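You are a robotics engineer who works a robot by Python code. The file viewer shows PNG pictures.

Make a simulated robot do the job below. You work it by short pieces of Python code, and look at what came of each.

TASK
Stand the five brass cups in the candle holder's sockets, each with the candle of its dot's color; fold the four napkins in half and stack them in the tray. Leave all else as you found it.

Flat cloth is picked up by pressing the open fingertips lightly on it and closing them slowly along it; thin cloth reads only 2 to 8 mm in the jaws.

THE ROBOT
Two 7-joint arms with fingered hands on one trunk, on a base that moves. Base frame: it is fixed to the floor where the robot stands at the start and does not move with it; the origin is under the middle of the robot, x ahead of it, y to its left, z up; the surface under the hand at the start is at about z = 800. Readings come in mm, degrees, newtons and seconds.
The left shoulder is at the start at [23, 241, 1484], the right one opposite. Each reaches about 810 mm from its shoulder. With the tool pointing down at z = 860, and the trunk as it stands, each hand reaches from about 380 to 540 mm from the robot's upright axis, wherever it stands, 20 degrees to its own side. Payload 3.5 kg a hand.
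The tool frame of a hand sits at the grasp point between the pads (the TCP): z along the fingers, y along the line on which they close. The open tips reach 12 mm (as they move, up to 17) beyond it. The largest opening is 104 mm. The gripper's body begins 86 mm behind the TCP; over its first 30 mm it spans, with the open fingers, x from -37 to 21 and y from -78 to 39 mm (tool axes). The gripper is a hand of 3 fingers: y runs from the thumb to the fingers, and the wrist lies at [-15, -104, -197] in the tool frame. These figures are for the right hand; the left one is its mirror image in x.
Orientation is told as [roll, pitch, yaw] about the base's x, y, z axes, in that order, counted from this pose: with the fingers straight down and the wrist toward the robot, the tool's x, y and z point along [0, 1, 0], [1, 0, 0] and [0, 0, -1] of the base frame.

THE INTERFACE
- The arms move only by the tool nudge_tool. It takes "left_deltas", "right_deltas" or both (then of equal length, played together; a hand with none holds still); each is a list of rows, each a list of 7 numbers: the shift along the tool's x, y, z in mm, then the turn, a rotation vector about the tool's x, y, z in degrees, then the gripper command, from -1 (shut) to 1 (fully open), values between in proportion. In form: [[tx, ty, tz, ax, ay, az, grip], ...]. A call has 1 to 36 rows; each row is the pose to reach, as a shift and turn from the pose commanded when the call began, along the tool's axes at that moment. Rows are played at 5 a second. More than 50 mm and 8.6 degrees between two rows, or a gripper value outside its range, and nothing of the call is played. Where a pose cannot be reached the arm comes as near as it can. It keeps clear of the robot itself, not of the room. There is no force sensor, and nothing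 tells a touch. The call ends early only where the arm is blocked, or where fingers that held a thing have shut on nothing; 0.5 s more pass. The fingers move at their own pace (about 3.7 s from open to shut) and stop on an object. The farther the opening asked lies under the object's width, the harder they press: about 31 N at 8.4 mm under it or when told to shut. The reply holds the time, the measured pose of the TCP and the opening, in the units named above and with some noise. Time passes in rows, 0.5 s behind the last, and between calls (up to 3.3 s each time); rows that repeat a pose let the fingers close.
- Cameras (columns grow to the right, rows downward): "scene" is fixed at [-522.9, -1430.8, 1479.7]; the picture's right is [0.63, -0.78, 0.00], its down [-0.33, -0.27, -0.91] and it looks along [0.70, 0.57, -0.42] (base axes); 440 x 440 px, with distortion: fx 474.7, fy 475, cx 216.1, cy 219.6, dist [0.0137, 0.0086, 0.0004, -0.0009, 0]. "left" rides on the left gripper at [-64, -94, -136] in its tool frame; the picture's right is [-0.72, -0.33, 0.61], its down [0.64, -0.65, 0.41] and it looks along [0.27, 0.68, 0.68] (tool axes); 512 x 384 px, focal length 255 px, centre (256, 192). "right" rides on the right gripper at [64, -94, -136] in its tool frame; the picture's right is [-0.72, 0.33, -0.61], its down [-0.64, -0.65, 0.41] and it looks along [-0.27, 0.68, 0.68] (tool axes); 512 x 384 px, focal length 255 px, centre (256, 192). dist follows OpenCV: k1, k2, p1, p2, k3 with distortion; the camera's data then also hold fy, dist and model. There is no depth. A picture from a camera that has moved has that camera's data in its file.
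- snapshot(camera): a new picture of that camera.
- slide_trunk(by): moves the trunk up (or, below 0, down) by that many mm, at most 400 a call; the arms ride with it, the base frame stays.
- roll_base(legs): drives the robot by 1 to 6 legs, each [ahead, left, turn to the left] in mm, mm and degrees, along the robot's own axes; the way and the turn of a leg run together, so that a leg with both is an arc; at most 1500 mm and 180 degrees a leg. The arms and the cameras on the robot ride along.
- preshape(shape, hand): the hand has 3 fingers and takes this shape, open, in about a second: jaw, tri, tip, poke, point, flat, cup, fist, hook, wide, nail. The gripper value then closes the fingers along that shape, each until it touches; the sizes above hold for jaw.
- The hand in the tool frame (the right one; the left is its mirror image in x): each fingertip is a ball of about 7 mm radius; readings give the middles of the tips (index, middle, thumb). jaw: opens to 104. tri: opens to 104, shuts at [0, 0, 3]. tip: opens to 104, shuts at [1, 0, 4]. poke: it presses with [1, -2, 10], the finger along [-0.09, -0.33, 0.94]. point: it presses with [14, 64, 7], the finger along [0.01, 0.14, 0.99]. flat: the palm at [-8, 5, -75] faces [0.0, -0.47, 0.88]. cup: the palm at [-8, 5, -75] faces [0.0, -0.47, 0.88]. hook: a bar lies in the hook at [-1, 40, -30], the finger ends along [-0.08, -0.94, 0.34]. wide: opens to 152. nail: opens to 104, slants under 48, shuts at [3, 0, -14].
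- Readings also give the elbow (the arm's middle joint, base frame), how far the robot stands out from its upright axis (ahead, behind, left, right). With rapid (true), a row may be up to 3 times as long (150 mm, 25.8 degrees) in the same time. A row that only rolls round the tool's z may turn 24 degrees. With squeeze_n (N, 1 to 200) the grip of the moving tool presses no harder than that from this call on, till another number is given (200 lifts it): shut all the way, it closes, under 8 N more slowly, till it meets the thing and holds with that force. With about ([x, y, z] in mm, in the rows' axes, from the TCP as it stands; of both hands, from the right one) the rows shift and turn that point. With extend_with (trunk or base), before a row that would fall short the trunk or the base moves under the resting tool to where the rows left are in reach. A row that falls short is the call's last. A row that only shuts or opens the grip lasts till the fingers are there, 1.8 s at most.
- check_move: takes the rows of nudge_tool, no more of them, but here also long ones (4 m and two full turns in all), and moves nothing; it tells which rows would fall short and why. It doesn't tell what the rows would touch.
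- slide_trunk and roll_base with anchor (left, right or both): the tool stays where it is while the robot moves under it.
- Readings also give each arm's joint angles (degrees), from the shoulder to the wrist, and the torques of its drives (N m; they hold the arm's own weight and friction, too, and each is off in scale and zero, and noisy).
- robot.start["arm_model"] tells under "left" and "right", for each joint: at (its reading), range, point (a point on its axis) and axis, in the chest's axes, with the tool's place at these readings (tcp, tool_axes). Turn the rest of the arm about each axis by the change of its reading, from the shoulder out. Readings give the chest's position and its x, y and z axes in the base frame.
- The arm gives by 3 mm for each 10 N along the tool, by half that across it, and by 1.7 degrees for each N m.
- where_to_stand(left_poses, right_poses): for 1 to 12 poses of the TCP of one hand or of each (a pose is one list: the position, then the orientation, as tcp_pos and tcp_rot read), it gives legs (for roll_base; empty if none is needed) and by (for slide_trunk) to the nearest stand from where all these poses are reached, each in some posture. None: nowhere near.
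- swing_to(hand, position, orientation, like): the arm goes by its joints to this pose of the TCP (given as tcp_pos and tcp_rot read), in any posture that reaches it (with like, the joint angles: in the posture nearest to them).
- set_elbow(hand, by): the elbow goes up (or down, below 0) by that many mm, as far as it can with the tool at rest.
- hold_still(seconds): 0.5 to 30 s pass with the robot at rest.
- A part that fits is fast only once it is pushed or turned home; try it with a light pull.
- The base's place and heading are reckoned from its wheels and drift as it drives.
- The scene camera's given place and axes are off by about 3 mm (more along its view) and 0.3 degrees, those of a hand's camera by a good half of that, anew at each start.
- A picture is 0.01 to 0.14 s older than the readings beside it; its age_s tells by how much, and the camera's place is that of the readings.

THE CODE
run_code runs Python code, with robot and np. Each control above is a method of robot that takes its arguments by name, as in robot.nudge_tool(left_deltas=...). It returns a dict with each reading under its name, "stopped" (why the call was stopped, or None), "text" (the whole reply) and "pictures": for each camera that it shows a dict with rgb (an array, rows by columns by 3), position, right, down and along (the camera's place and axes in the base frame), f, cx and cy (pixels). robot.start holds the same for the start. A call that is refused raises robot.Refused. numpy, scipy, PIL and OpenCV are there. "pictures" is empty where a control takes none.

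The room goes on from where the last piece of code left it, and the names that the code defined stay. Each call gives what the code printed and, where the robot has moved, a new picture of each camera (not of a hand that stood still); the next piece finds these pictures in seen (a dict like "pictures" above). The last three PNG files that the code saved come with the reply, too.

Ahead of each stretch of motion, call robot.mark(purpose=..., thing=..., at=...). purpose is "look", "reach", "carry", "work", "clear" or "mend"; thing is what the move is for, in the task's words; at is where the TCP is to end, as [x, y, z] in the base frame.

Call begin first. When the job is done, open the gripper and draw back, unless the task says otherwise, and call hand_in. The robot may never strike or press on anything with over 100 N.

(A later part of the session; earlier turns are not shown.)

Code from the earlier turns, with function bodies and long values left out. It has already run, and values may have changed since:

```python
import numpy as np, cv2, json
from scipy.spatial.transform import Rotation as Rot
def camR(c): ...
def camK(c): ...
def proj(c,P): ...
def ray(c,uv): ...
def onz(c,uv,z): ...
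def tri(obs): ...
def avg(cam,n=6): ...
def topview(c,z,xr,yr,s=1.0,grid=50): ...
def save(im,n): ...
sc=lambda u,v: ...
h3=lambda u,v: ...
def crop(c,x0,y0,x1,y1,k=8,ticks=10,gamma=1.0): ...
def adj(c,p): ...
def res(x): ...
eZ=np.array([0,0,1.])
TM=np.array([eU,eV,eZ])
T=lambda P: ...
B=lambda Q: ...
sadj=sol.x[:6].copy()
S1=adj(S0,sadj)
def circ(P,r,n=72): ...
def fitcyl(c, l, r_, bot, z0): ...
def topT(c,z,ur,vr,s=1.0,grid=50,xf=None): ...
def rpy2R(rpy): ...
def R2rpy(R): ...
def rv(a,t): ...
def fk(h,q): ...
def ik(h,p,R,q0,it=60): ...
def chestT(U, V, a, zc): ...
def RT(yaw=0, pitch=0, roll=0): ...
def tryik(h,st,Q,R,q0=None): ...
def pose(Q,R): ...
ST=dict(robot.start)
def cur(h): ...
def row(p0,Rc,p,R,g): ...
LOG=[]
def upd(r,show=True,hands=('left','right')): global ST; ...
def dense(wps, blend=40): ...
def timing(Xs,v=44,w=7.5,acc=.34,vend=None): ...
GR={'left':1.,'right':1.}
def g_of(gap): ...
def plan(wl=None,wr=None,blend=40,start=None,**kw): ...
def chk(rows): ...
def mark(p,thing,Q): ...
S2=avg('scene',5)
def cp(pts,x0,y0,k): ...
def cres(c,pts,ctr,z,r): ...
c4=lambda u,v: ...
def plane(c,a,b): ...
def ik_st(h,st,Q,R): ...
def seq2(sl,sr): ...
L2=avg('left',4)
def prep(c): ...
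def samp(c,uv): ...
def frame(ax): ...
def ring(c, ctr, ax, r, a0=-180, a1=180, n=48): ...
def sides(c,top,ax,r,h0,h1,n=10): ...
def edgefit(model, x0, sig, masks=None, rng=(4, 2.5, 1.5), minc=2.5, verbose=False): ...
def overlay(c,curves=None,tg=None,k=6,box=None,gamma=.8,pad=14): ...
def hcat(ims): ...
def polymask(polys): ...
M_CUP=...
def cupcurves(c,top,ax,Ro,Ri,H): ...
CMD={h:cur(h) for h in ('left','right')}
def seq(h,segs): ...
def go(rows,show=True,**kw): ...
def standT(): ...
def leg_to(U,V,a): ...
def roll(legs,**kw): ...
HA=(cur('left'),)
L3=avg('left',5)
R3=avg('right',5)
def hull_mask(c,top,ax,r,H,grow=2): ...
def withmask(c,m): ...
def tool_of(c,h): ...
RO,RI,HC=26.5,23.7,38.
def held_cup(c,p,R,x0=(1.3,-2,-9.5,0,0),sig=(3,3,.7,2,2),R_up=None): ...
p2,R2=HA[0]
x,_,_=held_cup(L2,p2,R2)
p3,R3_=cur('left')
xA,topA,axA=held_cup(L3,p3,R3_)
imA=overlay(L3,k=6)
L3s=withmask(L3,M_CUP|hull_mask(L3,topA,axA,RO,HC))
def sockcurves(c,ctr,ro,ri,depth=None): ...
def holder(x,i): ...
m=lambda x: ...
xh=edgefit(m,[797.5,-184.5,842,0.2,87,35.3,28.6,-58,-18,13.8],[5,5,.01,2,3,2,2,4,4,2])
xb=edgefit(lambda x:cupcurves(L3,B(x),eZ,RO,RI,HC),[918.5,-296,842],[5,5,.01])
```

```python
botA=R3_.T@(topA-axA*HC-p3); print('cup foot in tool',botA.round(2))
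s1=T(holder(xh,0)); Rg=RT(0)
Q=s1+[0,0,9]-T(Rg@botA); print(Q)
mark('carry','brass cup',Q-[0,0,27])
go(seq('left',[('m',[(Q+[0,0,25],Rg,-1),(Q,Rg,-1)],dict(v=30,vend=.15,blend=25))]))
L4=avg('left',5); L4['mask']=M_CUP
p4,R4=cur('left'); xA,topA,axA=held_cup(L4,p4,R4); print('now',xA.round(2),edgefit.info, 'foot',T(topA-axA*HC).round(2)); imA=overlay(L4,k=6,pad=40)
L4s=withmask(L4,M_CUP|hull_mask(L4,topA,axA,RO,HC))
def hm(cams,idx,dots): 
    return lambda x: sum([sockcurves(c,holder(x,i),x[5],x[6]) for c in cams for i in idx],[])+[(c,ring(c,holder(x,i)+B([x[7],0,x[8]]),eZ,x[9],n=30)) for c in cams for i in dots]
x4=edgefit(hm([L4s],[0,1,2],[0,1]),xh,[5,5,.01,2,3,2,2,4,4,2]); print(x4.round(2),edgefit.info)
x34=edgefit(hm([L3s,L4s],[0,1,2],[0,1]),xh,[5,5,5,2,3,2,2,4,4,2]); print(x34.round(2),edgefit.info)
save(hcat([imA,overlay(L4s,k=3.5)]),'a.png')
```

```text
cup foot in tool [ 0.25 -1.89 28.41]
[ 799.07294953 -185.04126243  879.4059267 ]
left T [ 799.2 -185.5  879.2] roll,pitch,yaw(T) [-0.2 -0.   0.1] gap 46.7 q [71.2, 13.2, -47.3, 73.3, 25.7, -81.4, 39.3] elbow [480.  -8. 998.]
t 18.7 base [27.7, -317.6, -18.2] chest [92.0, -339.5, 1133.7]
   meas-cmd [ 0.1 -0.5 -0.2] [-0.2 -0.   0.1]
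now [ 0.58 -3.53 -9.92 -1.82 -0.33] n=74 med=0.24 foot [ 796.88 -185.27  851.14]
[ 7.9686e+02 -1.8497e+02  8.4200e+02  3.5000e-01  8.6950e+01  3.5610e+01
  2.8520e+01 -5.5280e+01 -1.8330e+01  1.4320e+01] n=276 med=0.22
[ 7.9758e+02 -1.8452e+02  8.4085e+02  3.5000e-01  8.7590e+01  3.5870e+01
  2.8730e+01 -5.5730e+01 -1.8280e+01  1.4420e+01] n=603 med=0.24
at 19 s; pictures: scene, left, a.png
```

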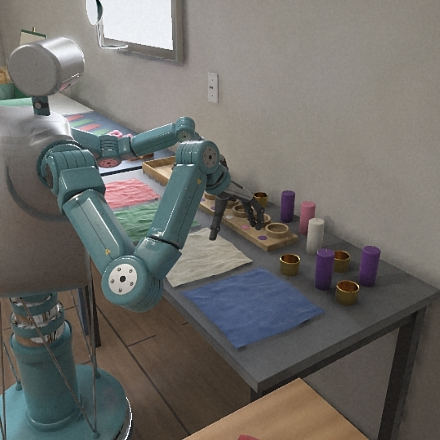

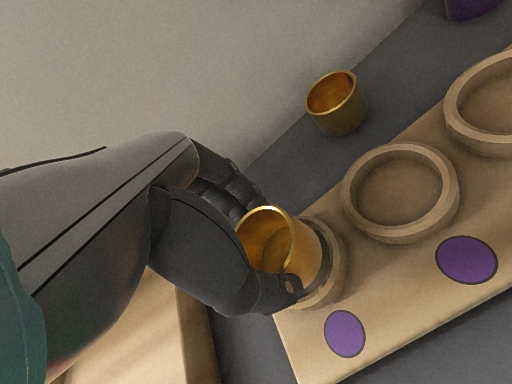

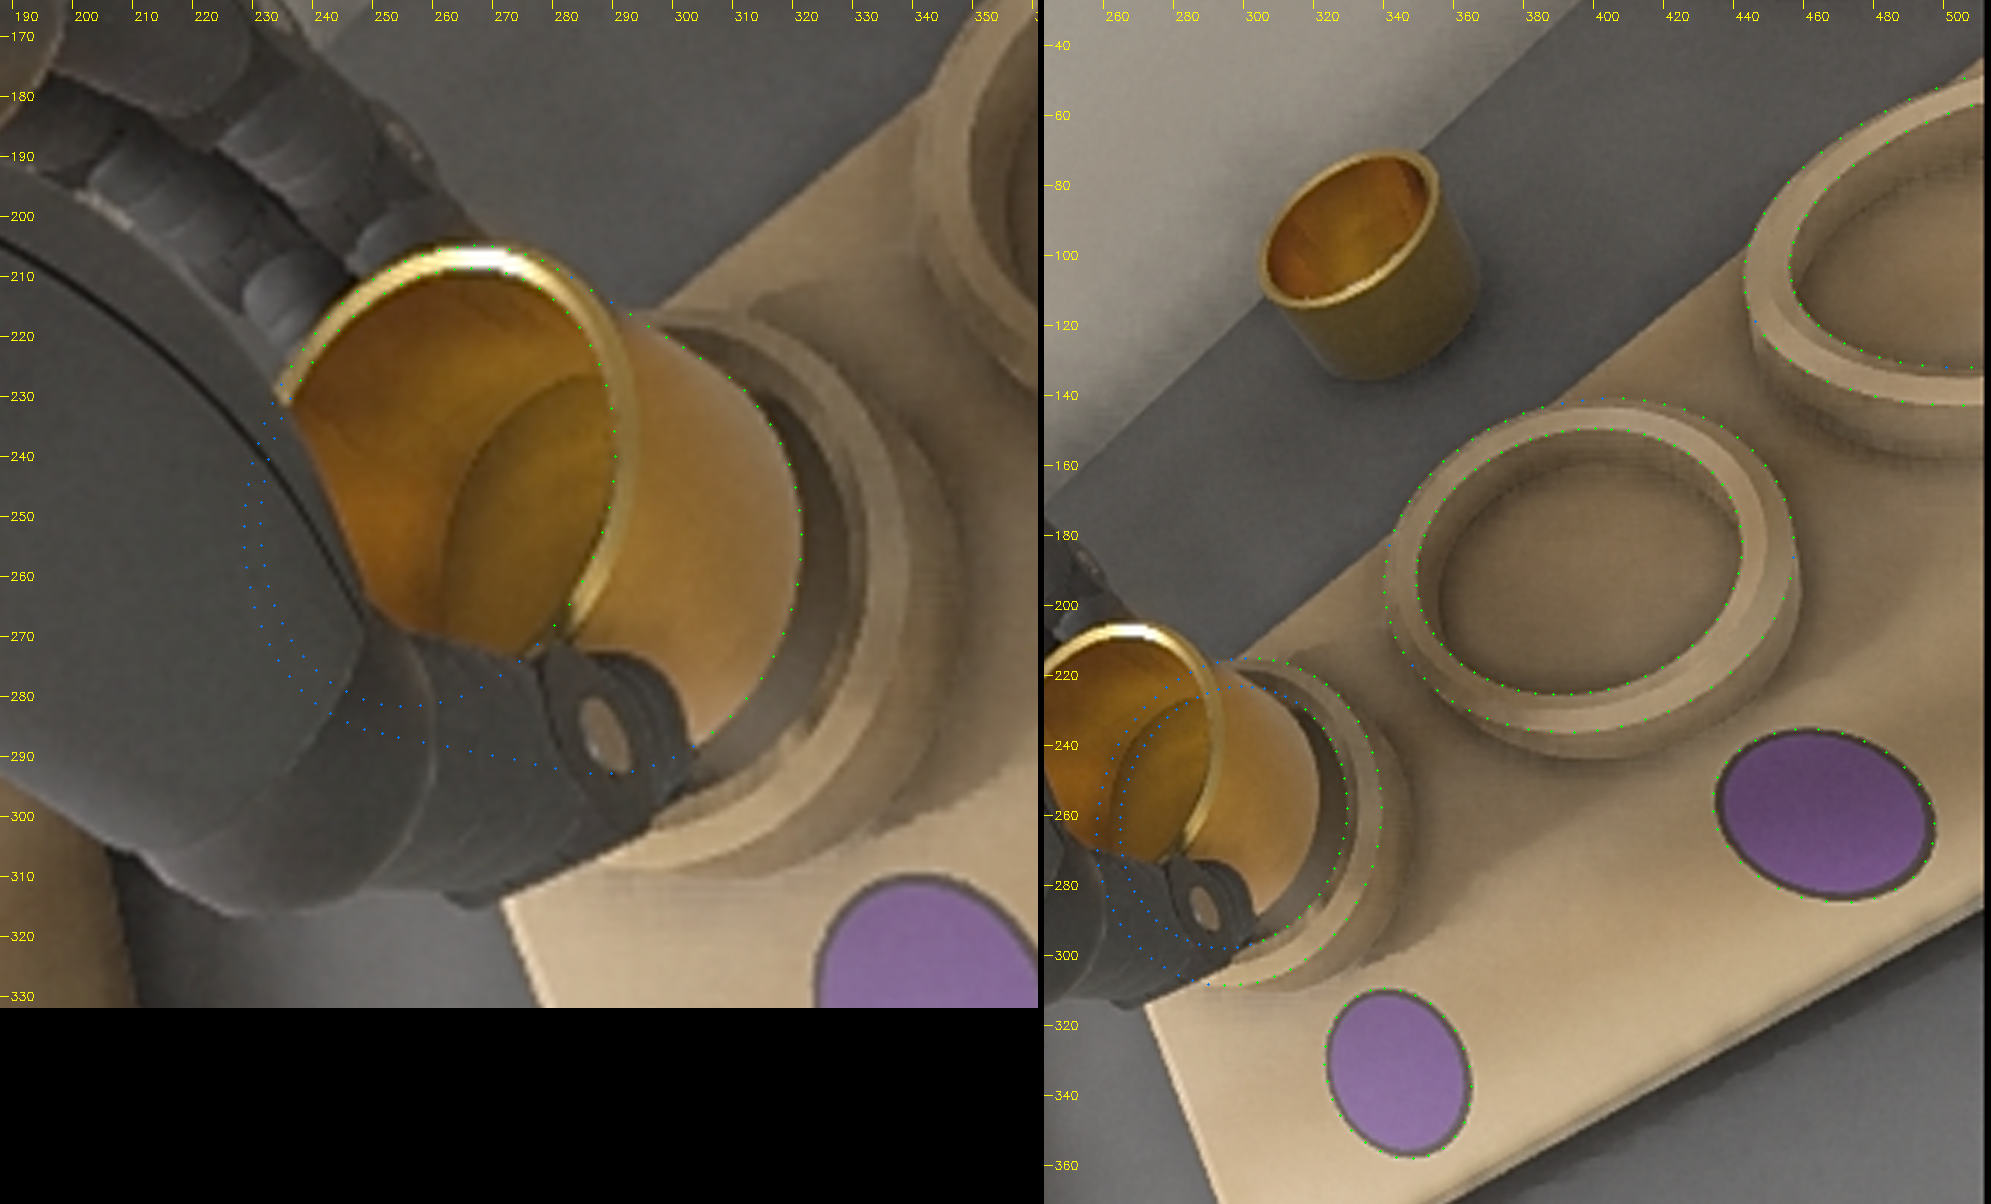

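```python
foot=T(topA-axA*HC); tgt=np.array([797.3,-184.7,823.0])
Q=T(CMD['left'][0])+(tgt-foot); print(Q)
mark('carry','brass cup',Q)
go(seq('left',[('m',[(Q,Rg,-1)],dict(v=9,acc=.5,vend=.25))]))
L5=avg('left',3); L5['mask']=M_CUP
print(ST['left_joint torques'],LOG[-2]['left_joint torques'])
save(crop(L5,200,170,380,340,5),'a.png')
```

```text
[ 799.49163739 -184.46985741  851.26894274]
left T [ 800.2 -185.3  856.7] roll,pitch,yaw(T) [-0.3  0.4  0.1] gap 47.5 q [69.1, 13.1, -47.7, 72.0, 24.4, -78.1, 39.5] elbow [475.  -9. 988.]
t 20.3 base [27.7, -317.6, -18.2] chest [91.3, -339.3, 1133.9]
   meas-cmd [ 0.7 -0.9  5.4] [-0.3 -0.4  0.1]
[9.89, -0.3, 1.65, 1.75, 0.08, -0.1, -0.05] [14.7, -0.98, 3.27, 4.52, -0.69, 0.82, 0.07]
at 20 s; pictures: scene, left, a.png
```

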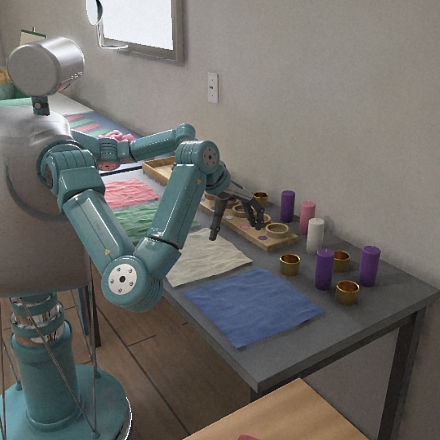

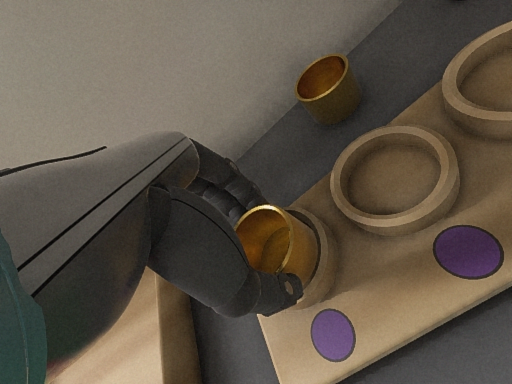

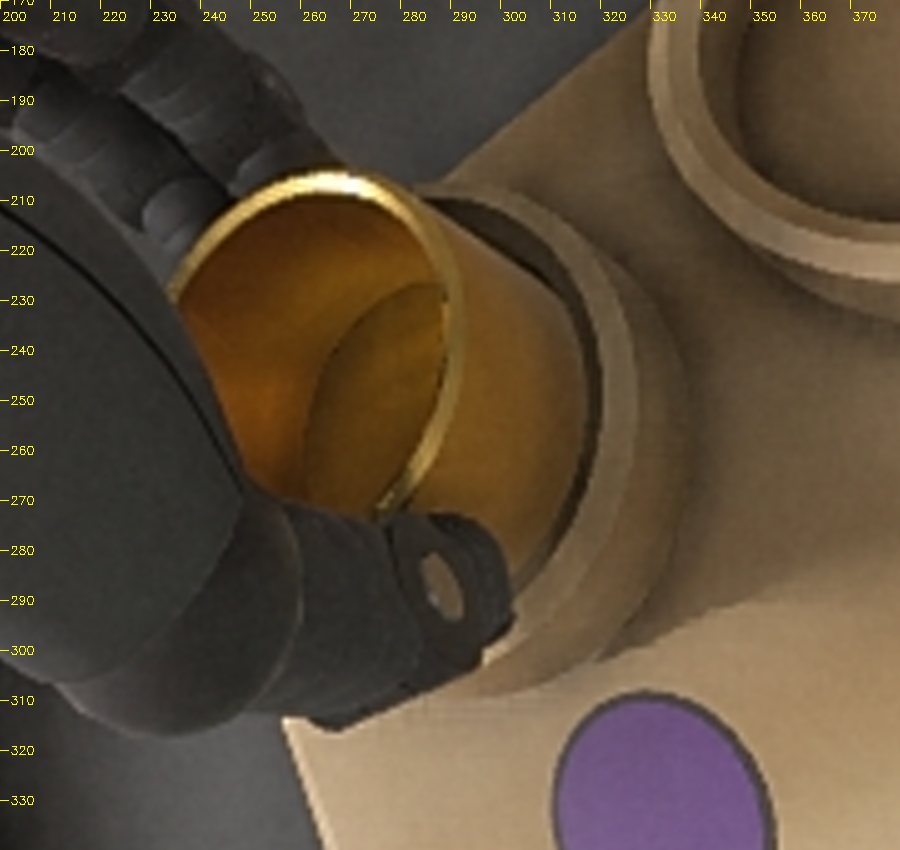

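```python
p5,R5=cur('left'); x5,top5,ax5=held_cup(L5,p5,R5,x0=(1.3,-3,-11,0,0),sig=(3,3,3,2,2)); print(x5.round(2),edgefit.info,'top',T(top5).round(1),'foot',T(top5-ax5*HC).round(1)); imA=overlay(L5,k=6,pad=25)
L5s=withmask(L5,M_CUP|hull_mask(L5,top5,ax5,RO,HC))
x5h=edgefit(hm([L3s,L4s,L5s],[0,1,2],[0,1]),x34,[5,5,5,2,3,2,2,4,4,2]); print(x5h.round(2),edgefit.info)
c=holder(x5h,1); im=crop(L4,335,130,470,250,7,10,.7)
for dz,col in ((-12,(255,0,0)),(-15,(0,255,0)),(-18,(0,100,255))):
    for u in proj(L4,ring(L4,c+[0,0,dz],eZ,28.3,100,260,12)): cv2.circle(im,(int((u[0]-335)*7),int((u[1]-130)*7)),2,col,-1)
save(hcat([imA,im]),'a.png'); print(ST['left_fingertips'])
```

```text
[  0.96  -2.73 -10.14  -1.69  -0.12] n=71 med=0.27 top [ 797.4 -184.3  866.8] foot [ 798.8 -184.6  828.8]
[ 7.9803e+02 -1.8429e+02  8.3966e+02  3.7000e-01  8.8070e+01  3.6020e+01
  2.8860e+01 -5.6040e+01 -1.8280e+01  1.4480e+01] n=837 med=0.26
[[-5.6, 29.5, 4.1], [10.5, 31.4, 3.0], [-0.3, -32.3, 3.0]]
at 20 s; pictures: a.png
```

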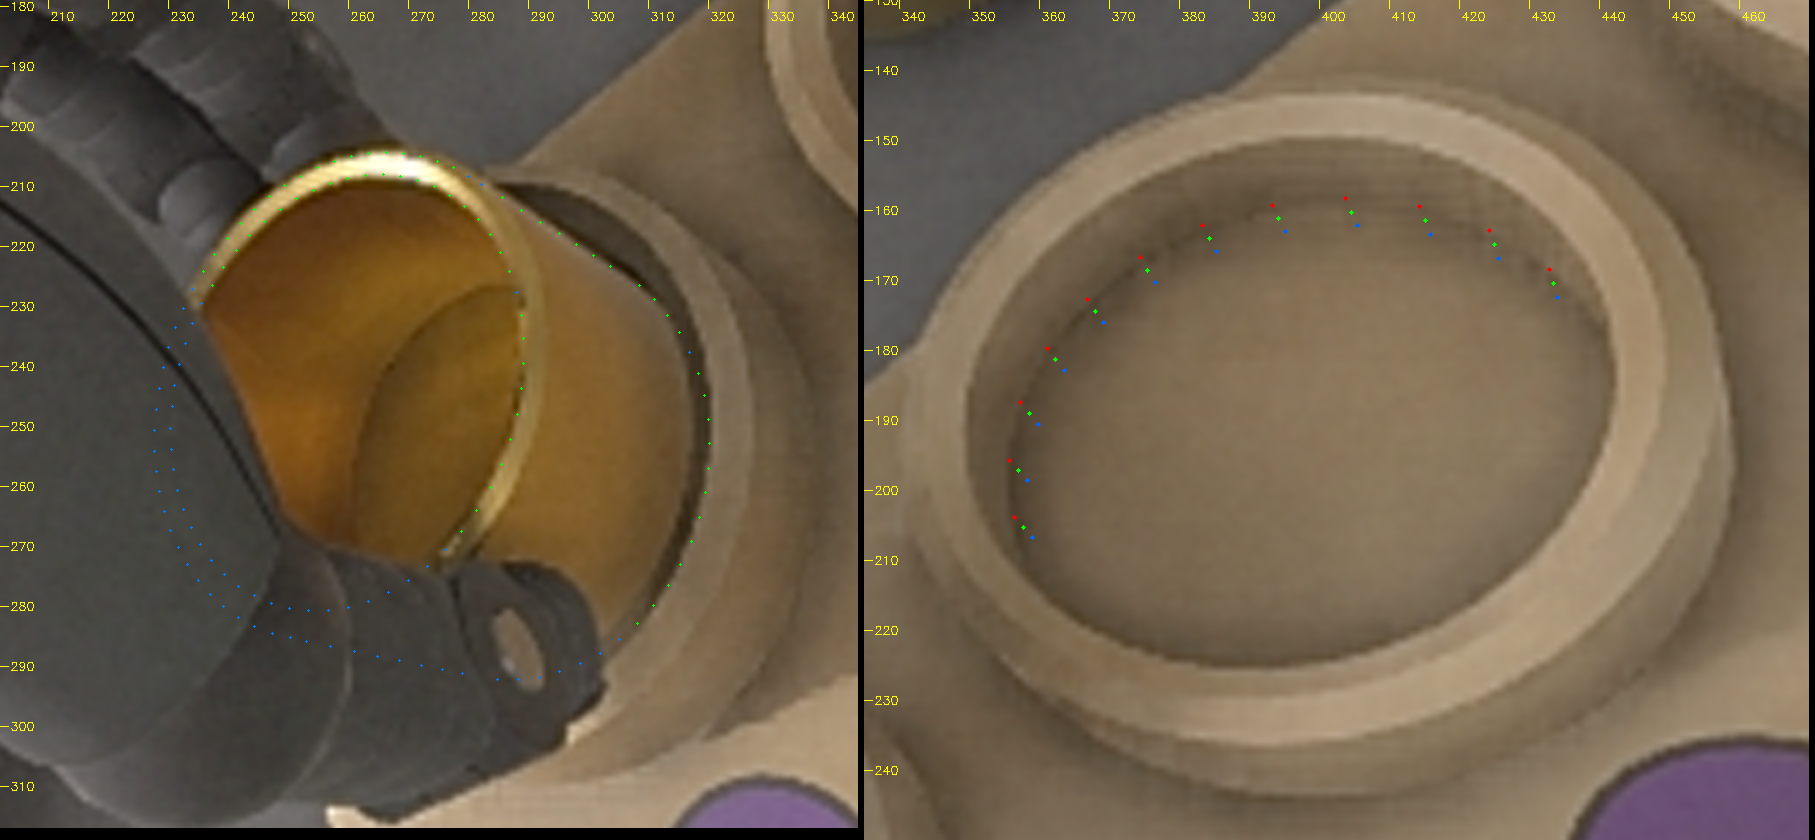

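```python
Q0=T(CMD['left'][0])
mark('clear','brass cup',[610,-70,960])
go(seq('left',[('m',[(Q0+[0.3,-0.5,5],Rg,g_of(52))],dict(acc=2)),('g',g_of(72)),('m',[(Q0+[0,0,75],Rg,g_of(76)),([610,-70,965],Rg,g_of(76))],dict(blend=50))]))
L6=avg('left',4)
save(crop(L6,280,0,512,200,5,20),'a.png')
```

```text
left T [609.5 -70.5 965. ] roll,pitch,yaw(T) [-0.2  0.2  0.2] gap 73.2 q [65.2, 50.0, -39.9, 130.7, 50.0, -102.4, 56.7] elbow [ 394.  163. 1025.]
t 24.2 base [27.7, -317.6, -18.2] chest [92.2, -339.6, 1133.2]
   meas-cmd [-0.5 -0.5  0. ] [-0.2 -0.2  0.2]
at 24 s; pictures: scene, left, a.png
```

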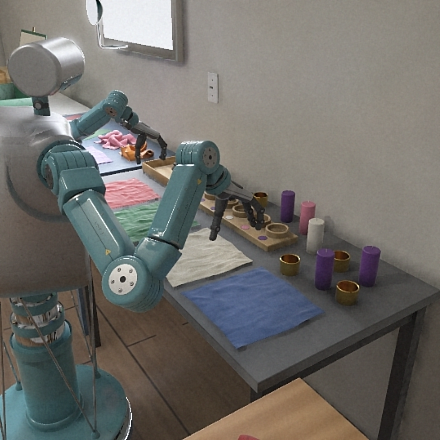

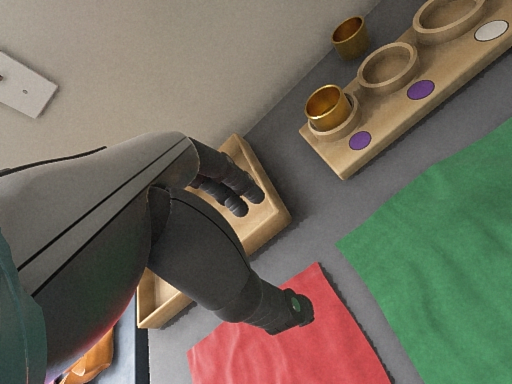

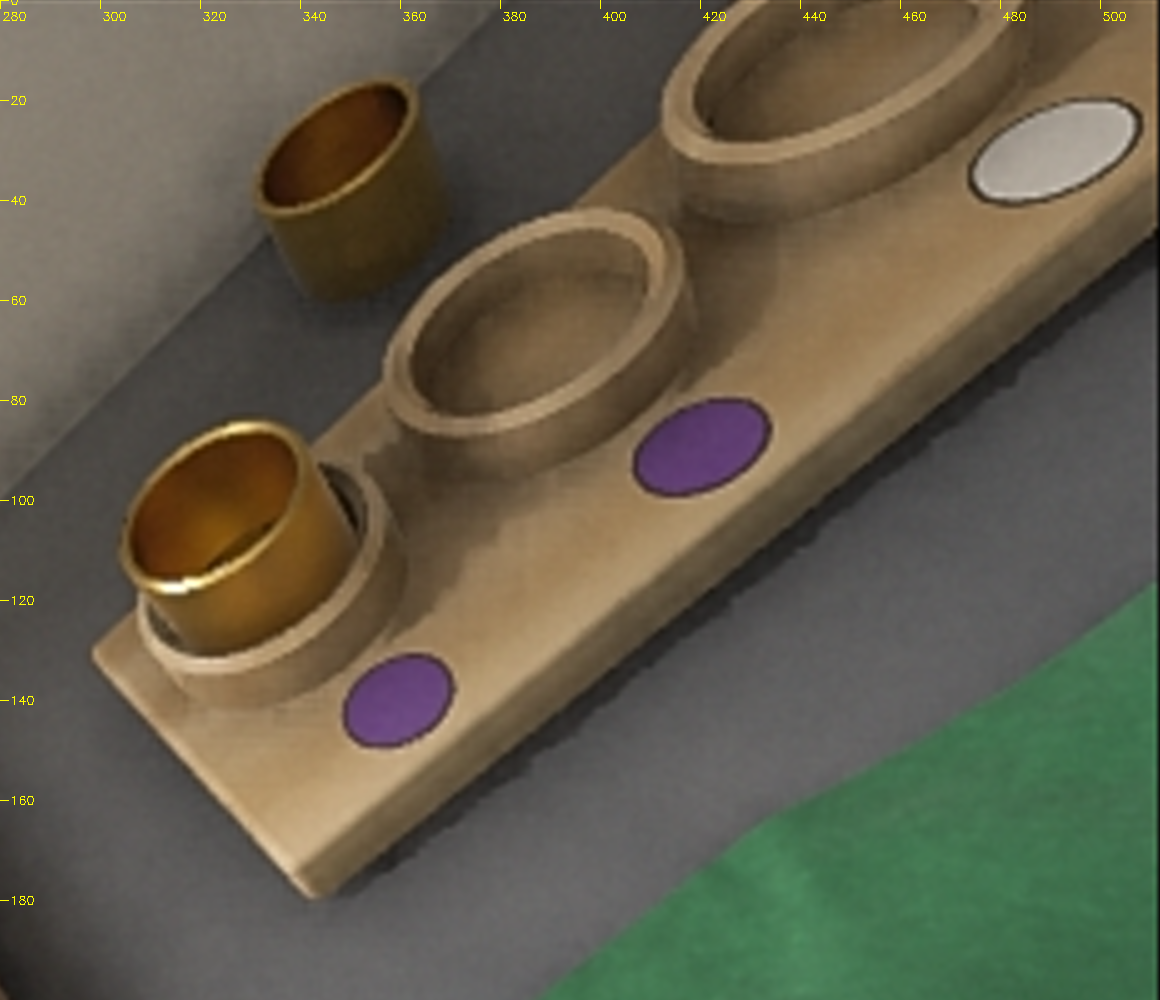

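```python
L6s=withmask(L6,hull_mask(L6,B([798,-184.5,866]),eZ,RO,26))
x6h=edgefit(hm([L3s,L4s,L5s,L6s],[0,1,2],[0,1]),x5h,[5,5,5,2,3,2,2,4,4,2]); print(x6h.round(2),edgefit.info)
def rimcurves(c,top,ax=eZ,h=14): return [(c,ring(c,top-ax*.8,ax,RO,75,285,40)),(c,ring(c,top-ax*.5,ax,RI,-180,180,60))]+[(c,s) for s in sides(c,top,ax,RO,3,h,6)]
x=edgefit(lambda x:rimcurves(L6,B(x)),[798,-184.3,866],[.5,.5,5]); print('cupA in socket',x.round(1),edgefit.info); i1=overlay(L6,k=8)
xb=edgefit(lambda x:sum([cupcurves(c,B(x[:3]),eZ,*x[3:]) for c in (L3,L4,L5,L6)],[]),[918.5,-296,842,RO,RI,HC],[5,5,5,1,1,2]); print('cupB',xb.round(1),edgefit.info)
save(hcat([i1,overlay(L6,k=8),overlay(L4,k=7)]),'a.png')
tests=[('cupC',[710,-700,834],RT(10)),('cupD',[835,-758,834],RT(5)),('cupE',[738,-877,834],RT(0)),('s5',[798,-536,857],RT(15)),('s3',[798,-360,857],RT(25)),('cupB',[919,-296,834],RT(70,0,-18)),('s2',[798,-272,857],RT(50,0,-18)),
('purp1',[916,-444,880],RT(65,0,-15)),('s1',[798,-184,905],RT(45,0,-15)),('s1hi',[798,-184,960],RT(45,0,-15)),('pink',[908,-548,880],RT(60,0,-15)),('white',[841,-653,880],RT(10)),('purp3',[839,-852,880],RT(0)),('purp3hi',[839,-852,960],RT(0)),('purp2hi',[730,-801,960],RT(0)),('s2 hi',[798,-272,960],RT(35))]
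for st in [(145,-400,27),(145,-430,25)]:
    print(st)
    for n,Q,R in tests: print(' ',n,ik_st('right',st,Q,R))
```

```text
[ 7.9725e+02 -1.8483e+02  8.4116e+02  3.4000e-01  8.7360e+01  3.5750e+01
  2.8650e+01 -5.5660e+01 -1.7730e+01  1.4330e+01] n=1125 med=0.26
cupA in socket [ 797.7 -183.6  867.7] n=102 med=0.24
cupB [ 919.8 -296.3  840.9   24.2   24.    41.1] n=546 med=0.26
(145, -400, 27)
  cupC err 0 dist 334 q [  8.  21.  50. 122.  34. -98. -13.]
  cupD err 0 dist 461 q [ 24.  37.  41.  87.  31. -85. -15.]
  cupE err 0 dist 448 q [ 12.  36.  67.  91.  35. -92. -29.]
  s5 err 0 dist 376 q [ 29.  25.  16. 111.  21. -97.   5.]
  s3 err 0 dist 415 q [ 43.  14.  -7. 101.  12. -94.  10.]
  cupB err 0 dist 553 q [ 67.  11. -12.  48.  30. -65. -49.]
  s2 err 0 dist 448 q [ 51.   9. -22.  91.   9. -86.  -7.]
  purp1 err 0 dist 511 q [ 59.  27.  -2.  69.  39. -82. -48.]
  s1 err 0 dist 501 q [ 66.   0. -29.  73.   7. -87.   5.]
  s1hi err 0 dist 501 q [ 73.   1. -31.  73.  12. -92.   6.]
  pink err 0 dist 496 q [ 50.  35.   8.  75.  44. -85. -51.]
  white err 0 dist 426 q [ 31.  36.  27.  98.  29. -94.  -4.]
  purp3 err 0 dist 500 q [ 28.  48.  46.  73.  33. -86. -21.]
  purp3hi err 0 dist 497 q [ 35.  56.  42.  74.  36. -95. -17.]
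  purp2hi err 0 dist 380 q [  17.   44.   59.  110.   40. -112.   -8.]
  s2 hi err 0 dist 452 q [  64.   11.  -18.   90.   20. -100.   12.]
(145, -430, 25)
  cupC err 0 dist 324 q [ 10.  21.  41. 124.  30. -98.  -8.]
  cupD err 0 dist 451 q [ 27.  35.  33.  90.  28. -86. -10.]
  cupE err 0 dist 428 q [ 13.  33.  60.  97.  34. -92. -23.]
  s5 err 0 dist 383 q [ 33.  22.   8. 109.  18. -96.   8.]
  s3 err 0 dist 435 q [ 47.   9. -12.  95.   9. -92.  12.]
  cupB err 0 dist 572 q [ 75.   5. -15.  33.  30. -58. -50.]
  s2 err 0 dist 475 q [ 55.   4. -26.  82.   6. -83.  -6.]
  purp1 err 0 dist 522 q [ 63.  22.  -7.  64.  37. -79. -47.]
  s1 err 0 dist 531 q [ 71.  -7. -31.  60.   5. -81.   6.]
  s1hi err 0 dist 531 q [ 78.  -6. -33.  60.  10. -86.   6.]
  pink err 0 dist 500 q [ 54.  31.   2.  73.  41. -83. -48.]
  white err 0 dist 424 q [ 35.  33.  19.  98.  26. -94.  -0.]
  purp3 err 0 dist 484 q [ 30.  45.  40.  79.  32. -87. -15.]
  purp3hi err 0 dist 482 q [ 38.  53.  35.  80.  35. -96. -11.]
  purp2hi err 0 dist 363 q [  19.   43.   51.  114.   40. -112.   -1.]
  s2 hi err 0 dist 476 q [ 68.   5. -21.  82.  17. -97.  13.]
at 24 s; pictures: a.png
```

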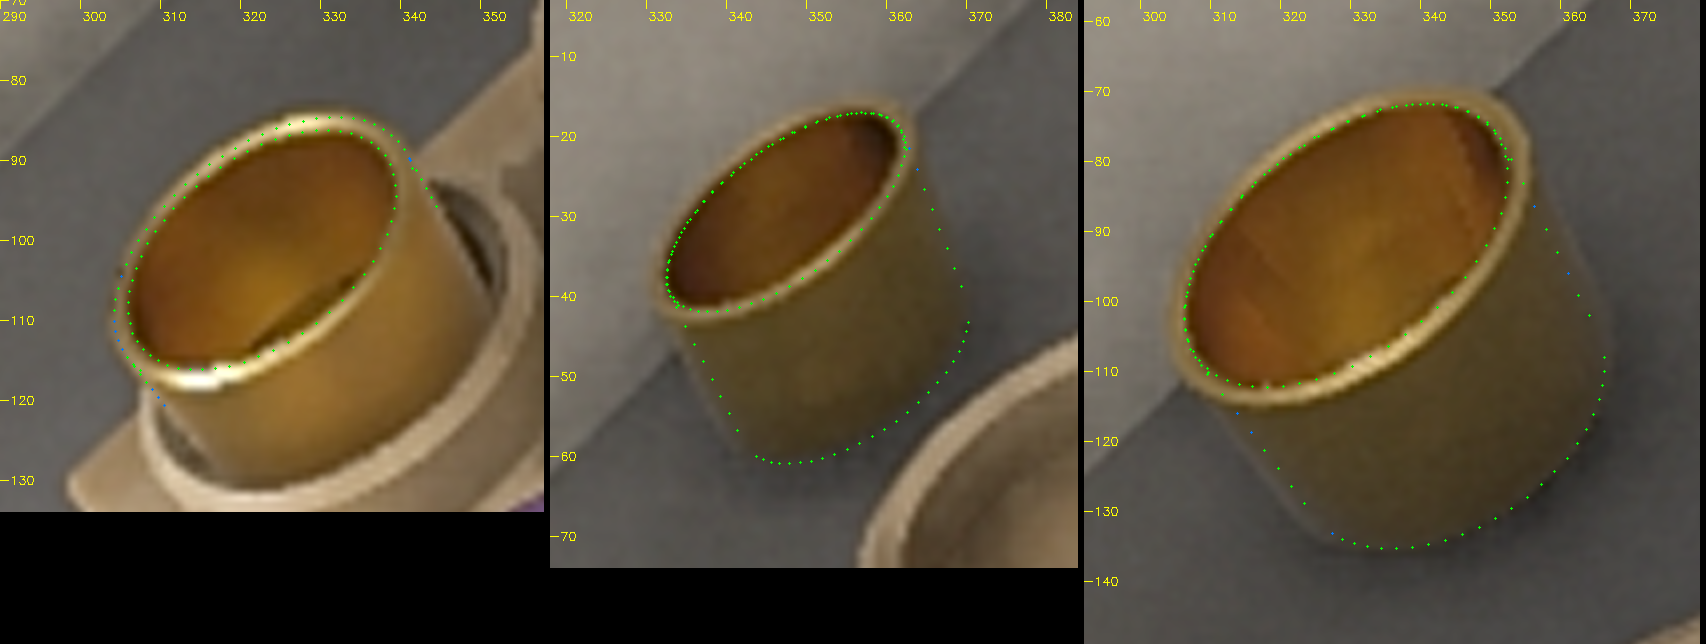

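```python
mark('reach','brass cup',[686,-594,988])
roll([leg_to(145,-395,27)])
R7=avg('right',5); L7=avg('left',4)
save(topT(R7,842,(640,980),(-760,-120),2.2),'a.png')
```

```text
left T [474.5  29.9 964.9] roll,pitch,yaw(T) [-0.2  0.1 27.4] gap 73.2 q [65.2, 49.9, -39.9, 130.5, 50.0, -102.4, 56.6] elbow [ 176.  138. 1025.]
right T [ 684.3 -594.   988.1] roll,pitch,yaw(T) [ 0. -0. 27.] gap 103.7 q [7.8, 58.6, 39.5, 132.7, 69.0, -101.9, 20.0] elbow [ 465. -800.  987.]
t 26.1 base [17.0, -417.7, 9.6] chest [85.3, -407.7, 1133.2]
stand [ 142.5 -393.    27.2] stands out [560.0, 240.0, 530.0, 580.0]
at 26 s; pictures: scene, right, left, a.png
```

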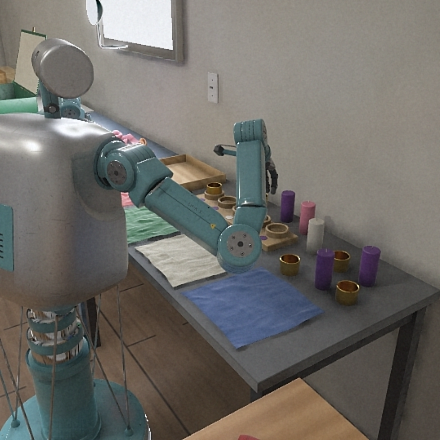

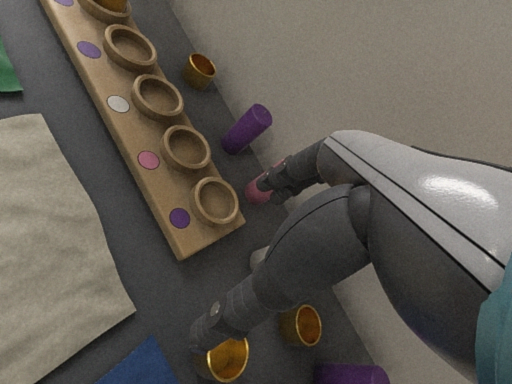

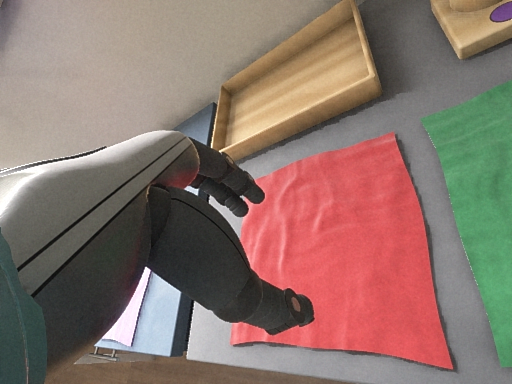

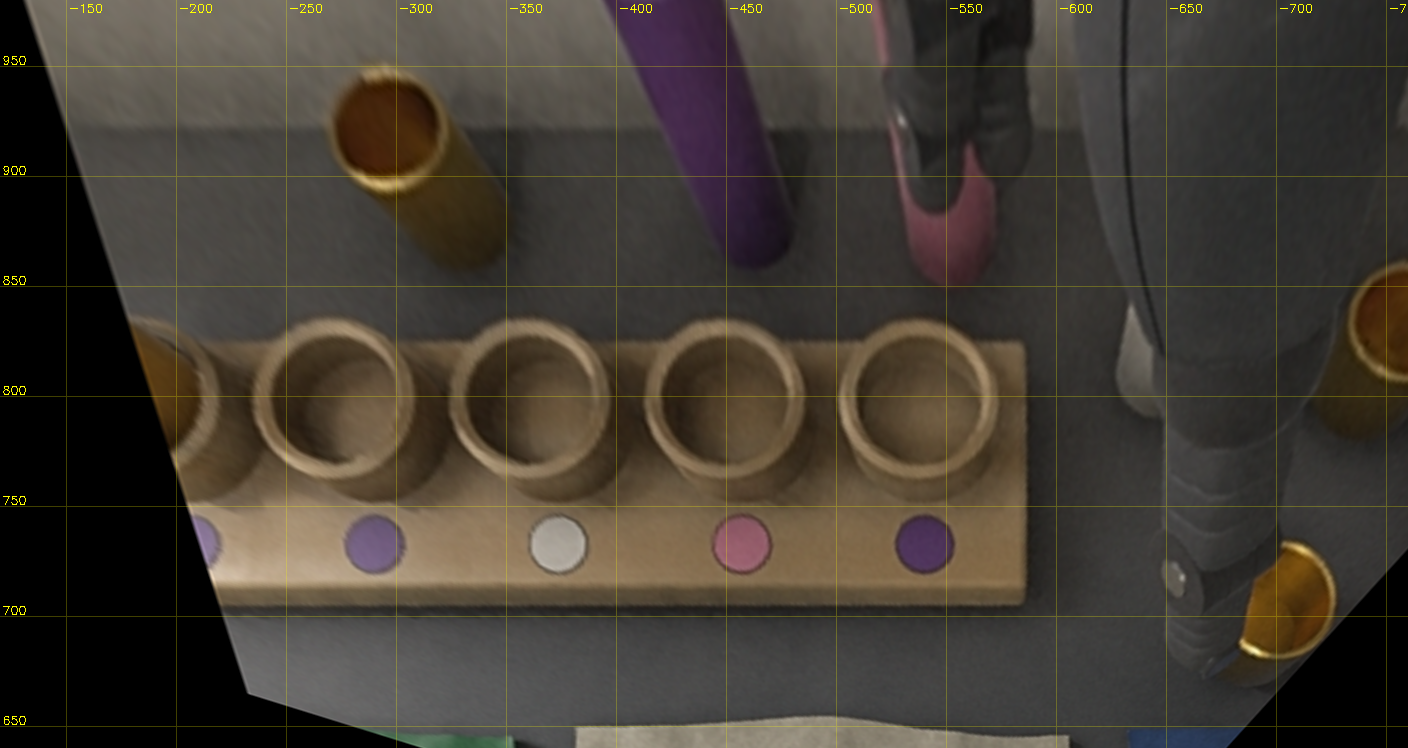

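```python
M_OPEN_R=polymask([[(512,170),(362,128),(327,132),(255,175),(258,195),(275,207),(300,200),(268,250),(255,275),(215,295),(188,335),(190,352),(205,357),(245,338),(290,310),(365,268),(460,384),(512,384)]])
R7['mask']=M_OPEN_R; R3['mask']=M_OPEN_R
xr=edgefit(hm([R7],[1,2,3,4],[1,2,3,4]),[798,-183.5,841.2,.1,88,35.8,28.7,-55.7,-18,14.3],[5,5,.01,2,3,2,2,4,4,2]); print(xr.round(2),edgefit.info)
i0=overlay(R7,k=4)
def inner(c,top,ax=eZ): return [(c,ring(c,top-ax*.5,ax,RI,-180,180,60))]
ims=[]
for n,Q in {'C':[707,-700],'D':[833,-760],'B':[921,-296]}.items():
    for c in (R3,R7):
        if n=='B' and c is R3: continue
        q=np.array(Q)+([3,1] if c is R3 else 0)
        x=edgefit(lambda x:inner(c,B(x)),[*q,841.5],[5,5,.01]); print(n,'R3' if c is R3 else 'R7',x.round(1),edgefit.info); ims.append(overlay(c,k=5))
save(i0,'a.png'); save(hcat(ims),'b.png')
p,R=cur('right'); im=crop(R7,170,160,310,365,5)
for t in ST['right_fingertips']:
    P=p+R@t; uv=proj(R7,P)[0]; d=(P-R7['position'])@R7['along']
    cv2.circle(im,(int((uv[0]-170)*5),int((uv[1]-160)*5)),int(7*254.8/d*5),(0,255,0),1)
save(im,'c.png')
```

```text
[ 7.9961e+02 -1.8225e+02  8.4120e+02 -3.0000e-02  8.8770e+01  3.6300e+01
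  2.8920e+01 -5.5400e+01 -1.8250e+01  1.3330e+01] n=587 med=0.25
C R3 [ 711.3 -698.7  841.5] n=52 med=0.16
C R7 [ 707.5 -701.1  841.5] n=33 med=0.23
D R3 [ 838.5 -758.7  841.5] n=59 med=0.17
D R7 [ 834.7 -760.4  841.5] n=60 med=0.12
B R7 [ 923.7 -294.5  841.5] n=60 med=0.22
at 26 s; pictures: a.png, b.png, c.png
```

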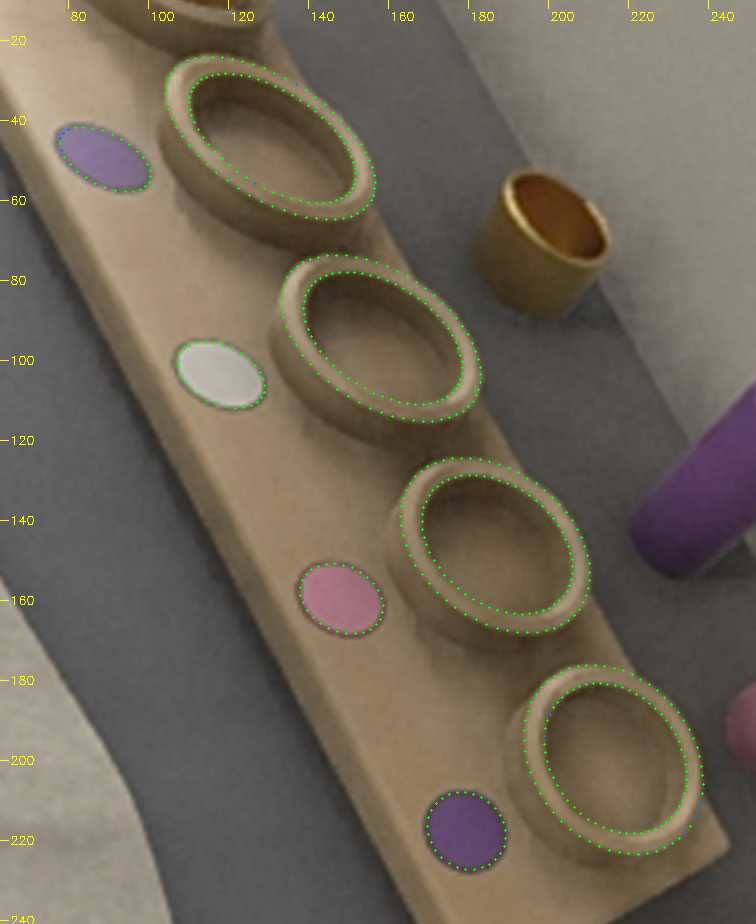

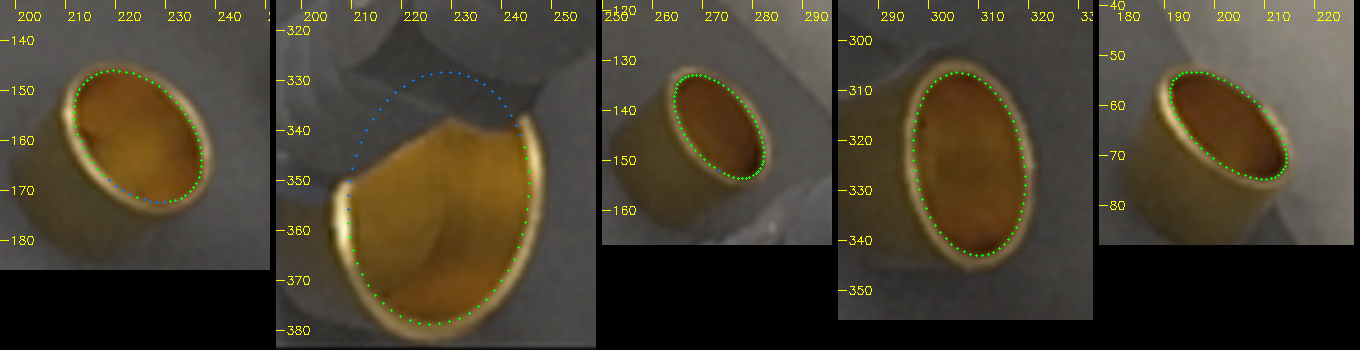

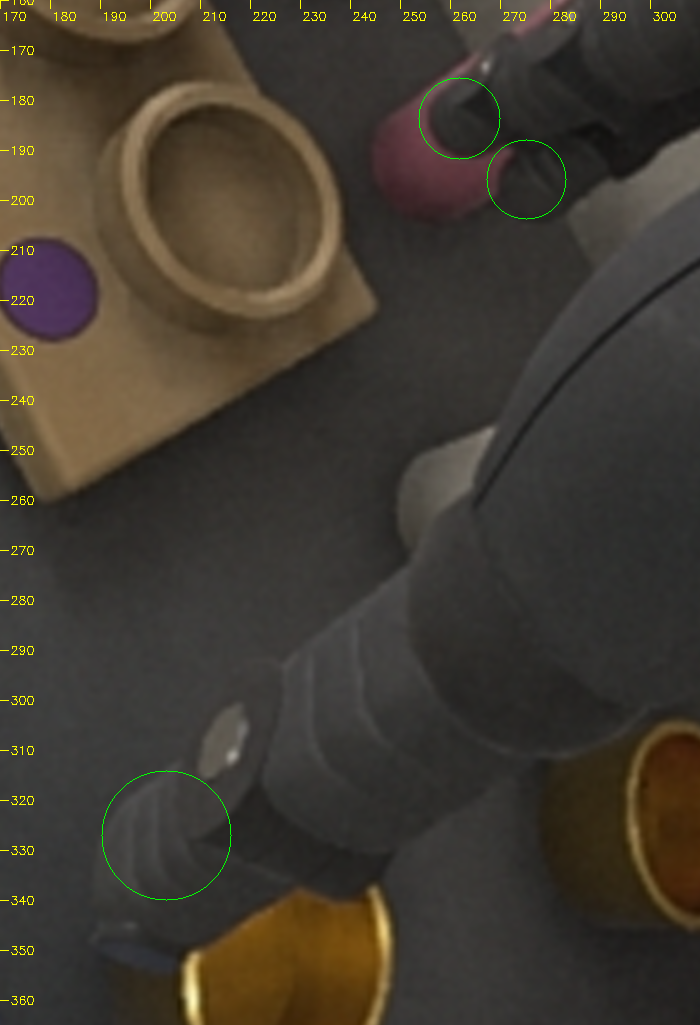

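```python
H='right'
def tcp_for(Q,R,off): return np.array(Q,float)-T(R@np.array(off,float))
Rg=RT(12); Q=tcp_for([707,-700.3,842],Rg,[-1.3,-1.5,-8.5]); print(Q)
mark('reach','brass cup',Q)
rows=seq(H,[('m',[(Q+[0,0,70],Rg,g_of(76)),(Q,Rg,g_of(72))],dict(v=36,vend=.13,blend=55)),('w',1),('g',-1)])
go(rows,squeeze_n=12); print(ST['right_fingertips'])
R8=avg('right',4); P8=cur(H)
M_CUP_R=M_CUP[:,::-1].copy(); R8['mask']=M_CUP_R
x,top,ax=held_cup(R8,*P8,x0=(-1.3,-2,-9,0,0),sig=(3,3,.7,2,2)); print(x.round(2),edgefit.info,T(top).round(1))
save(overlay(R8,k=7,pad=25),'a.png')
```

```text
[ 708.1969362  -698.71654058  833.5       ]
right T [ 708.  -699.   833.5] roll,pitch,yaw(T) [ 0.   0.2 12. ] gap 46.7 q [-10.4, 36.0, 46.3, 120.4, 47.3, -83.0, 1.0] elbow [ 360. -771.  907.]
t 30.2 base [17.0, -417.9, 9.6] chest [84.9, -408.0, 1133.8]
   meas-cmd [-0.2 -0.3  0. ] [ 0.  -0.2 -0. ]
[[6.2, 30.6, 3.4], [-9.9, 29.5, 3.5], [0.9, -32.0, 2.6]]
[ -0.96  -3.04 -10.2   -0.54  -0.46] n=73 med=0.25 [ 705.2 -700.6  843.7]
at 30 s; pictures: scene, right, a.png
```

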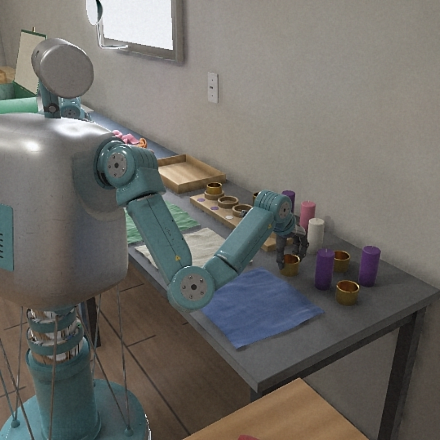

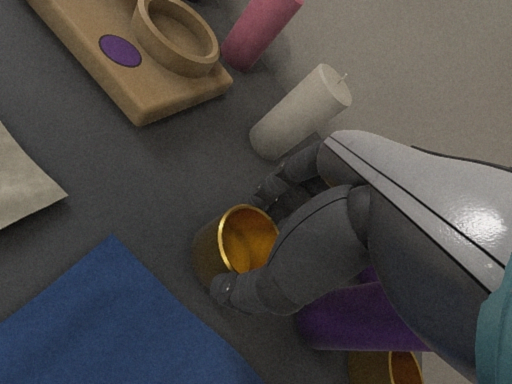

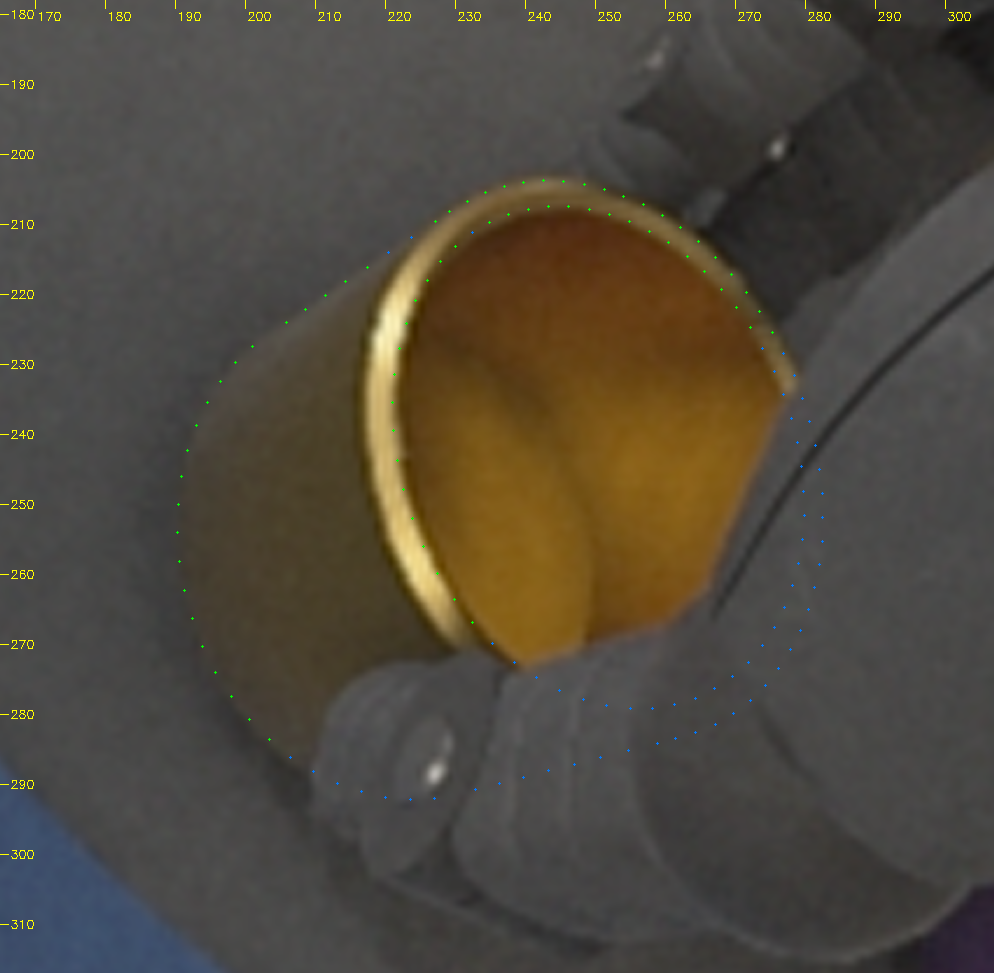

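```python
RV=[R7,R8]
xr=edgefit(hm(RV,[1,2,3,4],[1,2,3,4]),xr,[5,5,5,2,3,2,2,4,4,2]); print(xr.round(2),edgefit.info)
def sock(i): return T(holder(xr,i))
footT=P8[1].T@(top-ax*HC-P8[0]); print(footT, sock(4))
def hover_measure(i,x0,up=None):
    global xr,RV
    c=avg('right',4); c['mask']=M_CUP_R; P=cur(H)
    x,top,ax=held_cup(c,*P,x0=x0,sig=(3,3,.7,2,2),R_up=up); foot=T(top-ax*HC); print('in hand',x.round(2),edgefit.info,'axis',T(ax).round(3),'foot',foot.round(2)); im=overlay(c,k=6,pad=40)
    cs=withmask(c,M_CUP_R|hull_mask(c,top,ax,RO,HC))
    return cs,x,foot,im
Rg=RT(15); Q=tcp_for(sock(4)+[0,0,9],Rg,footT); print(Q)
mark('carry','brass cup',Q-[0,0,22])
p=T(CMD[H][0])
go(seq(H,[('m',[(p+[0,0,50],RT(12),-1),([735,-590,905],Rg,-1),(Q+[0,0,25],Rg,-1),(Q,Rg,-1)],dict(v=38,vend=.13,blend=[35,50,22]))]))
R9,xC,foot,im=hover_measure(4,x)
RV.append(R9)
xr=edgefit(hm(RV,[1,2,3,4],[1,2,3,4]),xr,[5,5,5,2,3,2,2,4,4,2]); print(xr.round(2),edgefit.info,sock(4))
x9=edgefit(hm([R9],[2,3,4],[2,3,4]),xr,[5,5,.01,2,3,2,2,4,4,2]); print(x9.round(2),edgefit.info,T(holder(x9,4)))
save(hcat([im,overlay(R9,k=3.5)]),'a.png')
```

```text
[ 7.9755e+02 -1.8510e+02  8.4341e+02  8.0000e-02  8.8230e+01  3.6100e+01
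  2.8680e+01 -5.5430e+01 -1.8130e+01  1.4350e+01] n=705 med=0.25
[-1.26894943 -2.68496963 27.80001639] [ 798.04264016 -538.00688456  843.40827489]
[ 800.30769339 -536.08625226  880.20829128]
right T [ 800.6 -536.   880.5] roll,pitch,yaw(T) [-0.1  0.1 14.9] gap 45.4 q [27.8, 49.4, 1.0, 111.2, 39.2, -87.2, 25.4] elbow [ 510. -735.  951.]
t 32.9 base [17.1, -417.9, 9.6] chest [85.1, -408.0, 1133.8]
   meas-cmd [0.2 0.1 0.3] [-0.1 -0.1 -0.1]
in hand [ -0.71  -3.88 -10.67  -0.24  -0.39] n=75 med=0.24 axis [-0.008  0.007  1.   ] foot [ 797.26 -537.96  853.17]
[ 7.9767e+02 -1.8560e+02  8.4330e+02  9.0000e-02  8.8120e+01  3.6040e+01
  2.8750e+01 -5.5770e+01 -1.7960e+01  1.4400e+01] n=1043 med=0.25 [ 798.2509107  -538.07090158  843.29507576]
[ 7.9778e+02 -1.8593e+02  8.4330e+02  8.0000e-02  8.8030e+01  3.6020e+01
  2.8780e+01 -5.5820e+01 -1.8080e+01  1.4420e+01] n=333 med=0.24 [ 798.27738834 -538.063305    843.29507335]
at 33 s; pictures: scene, right, a.png
```

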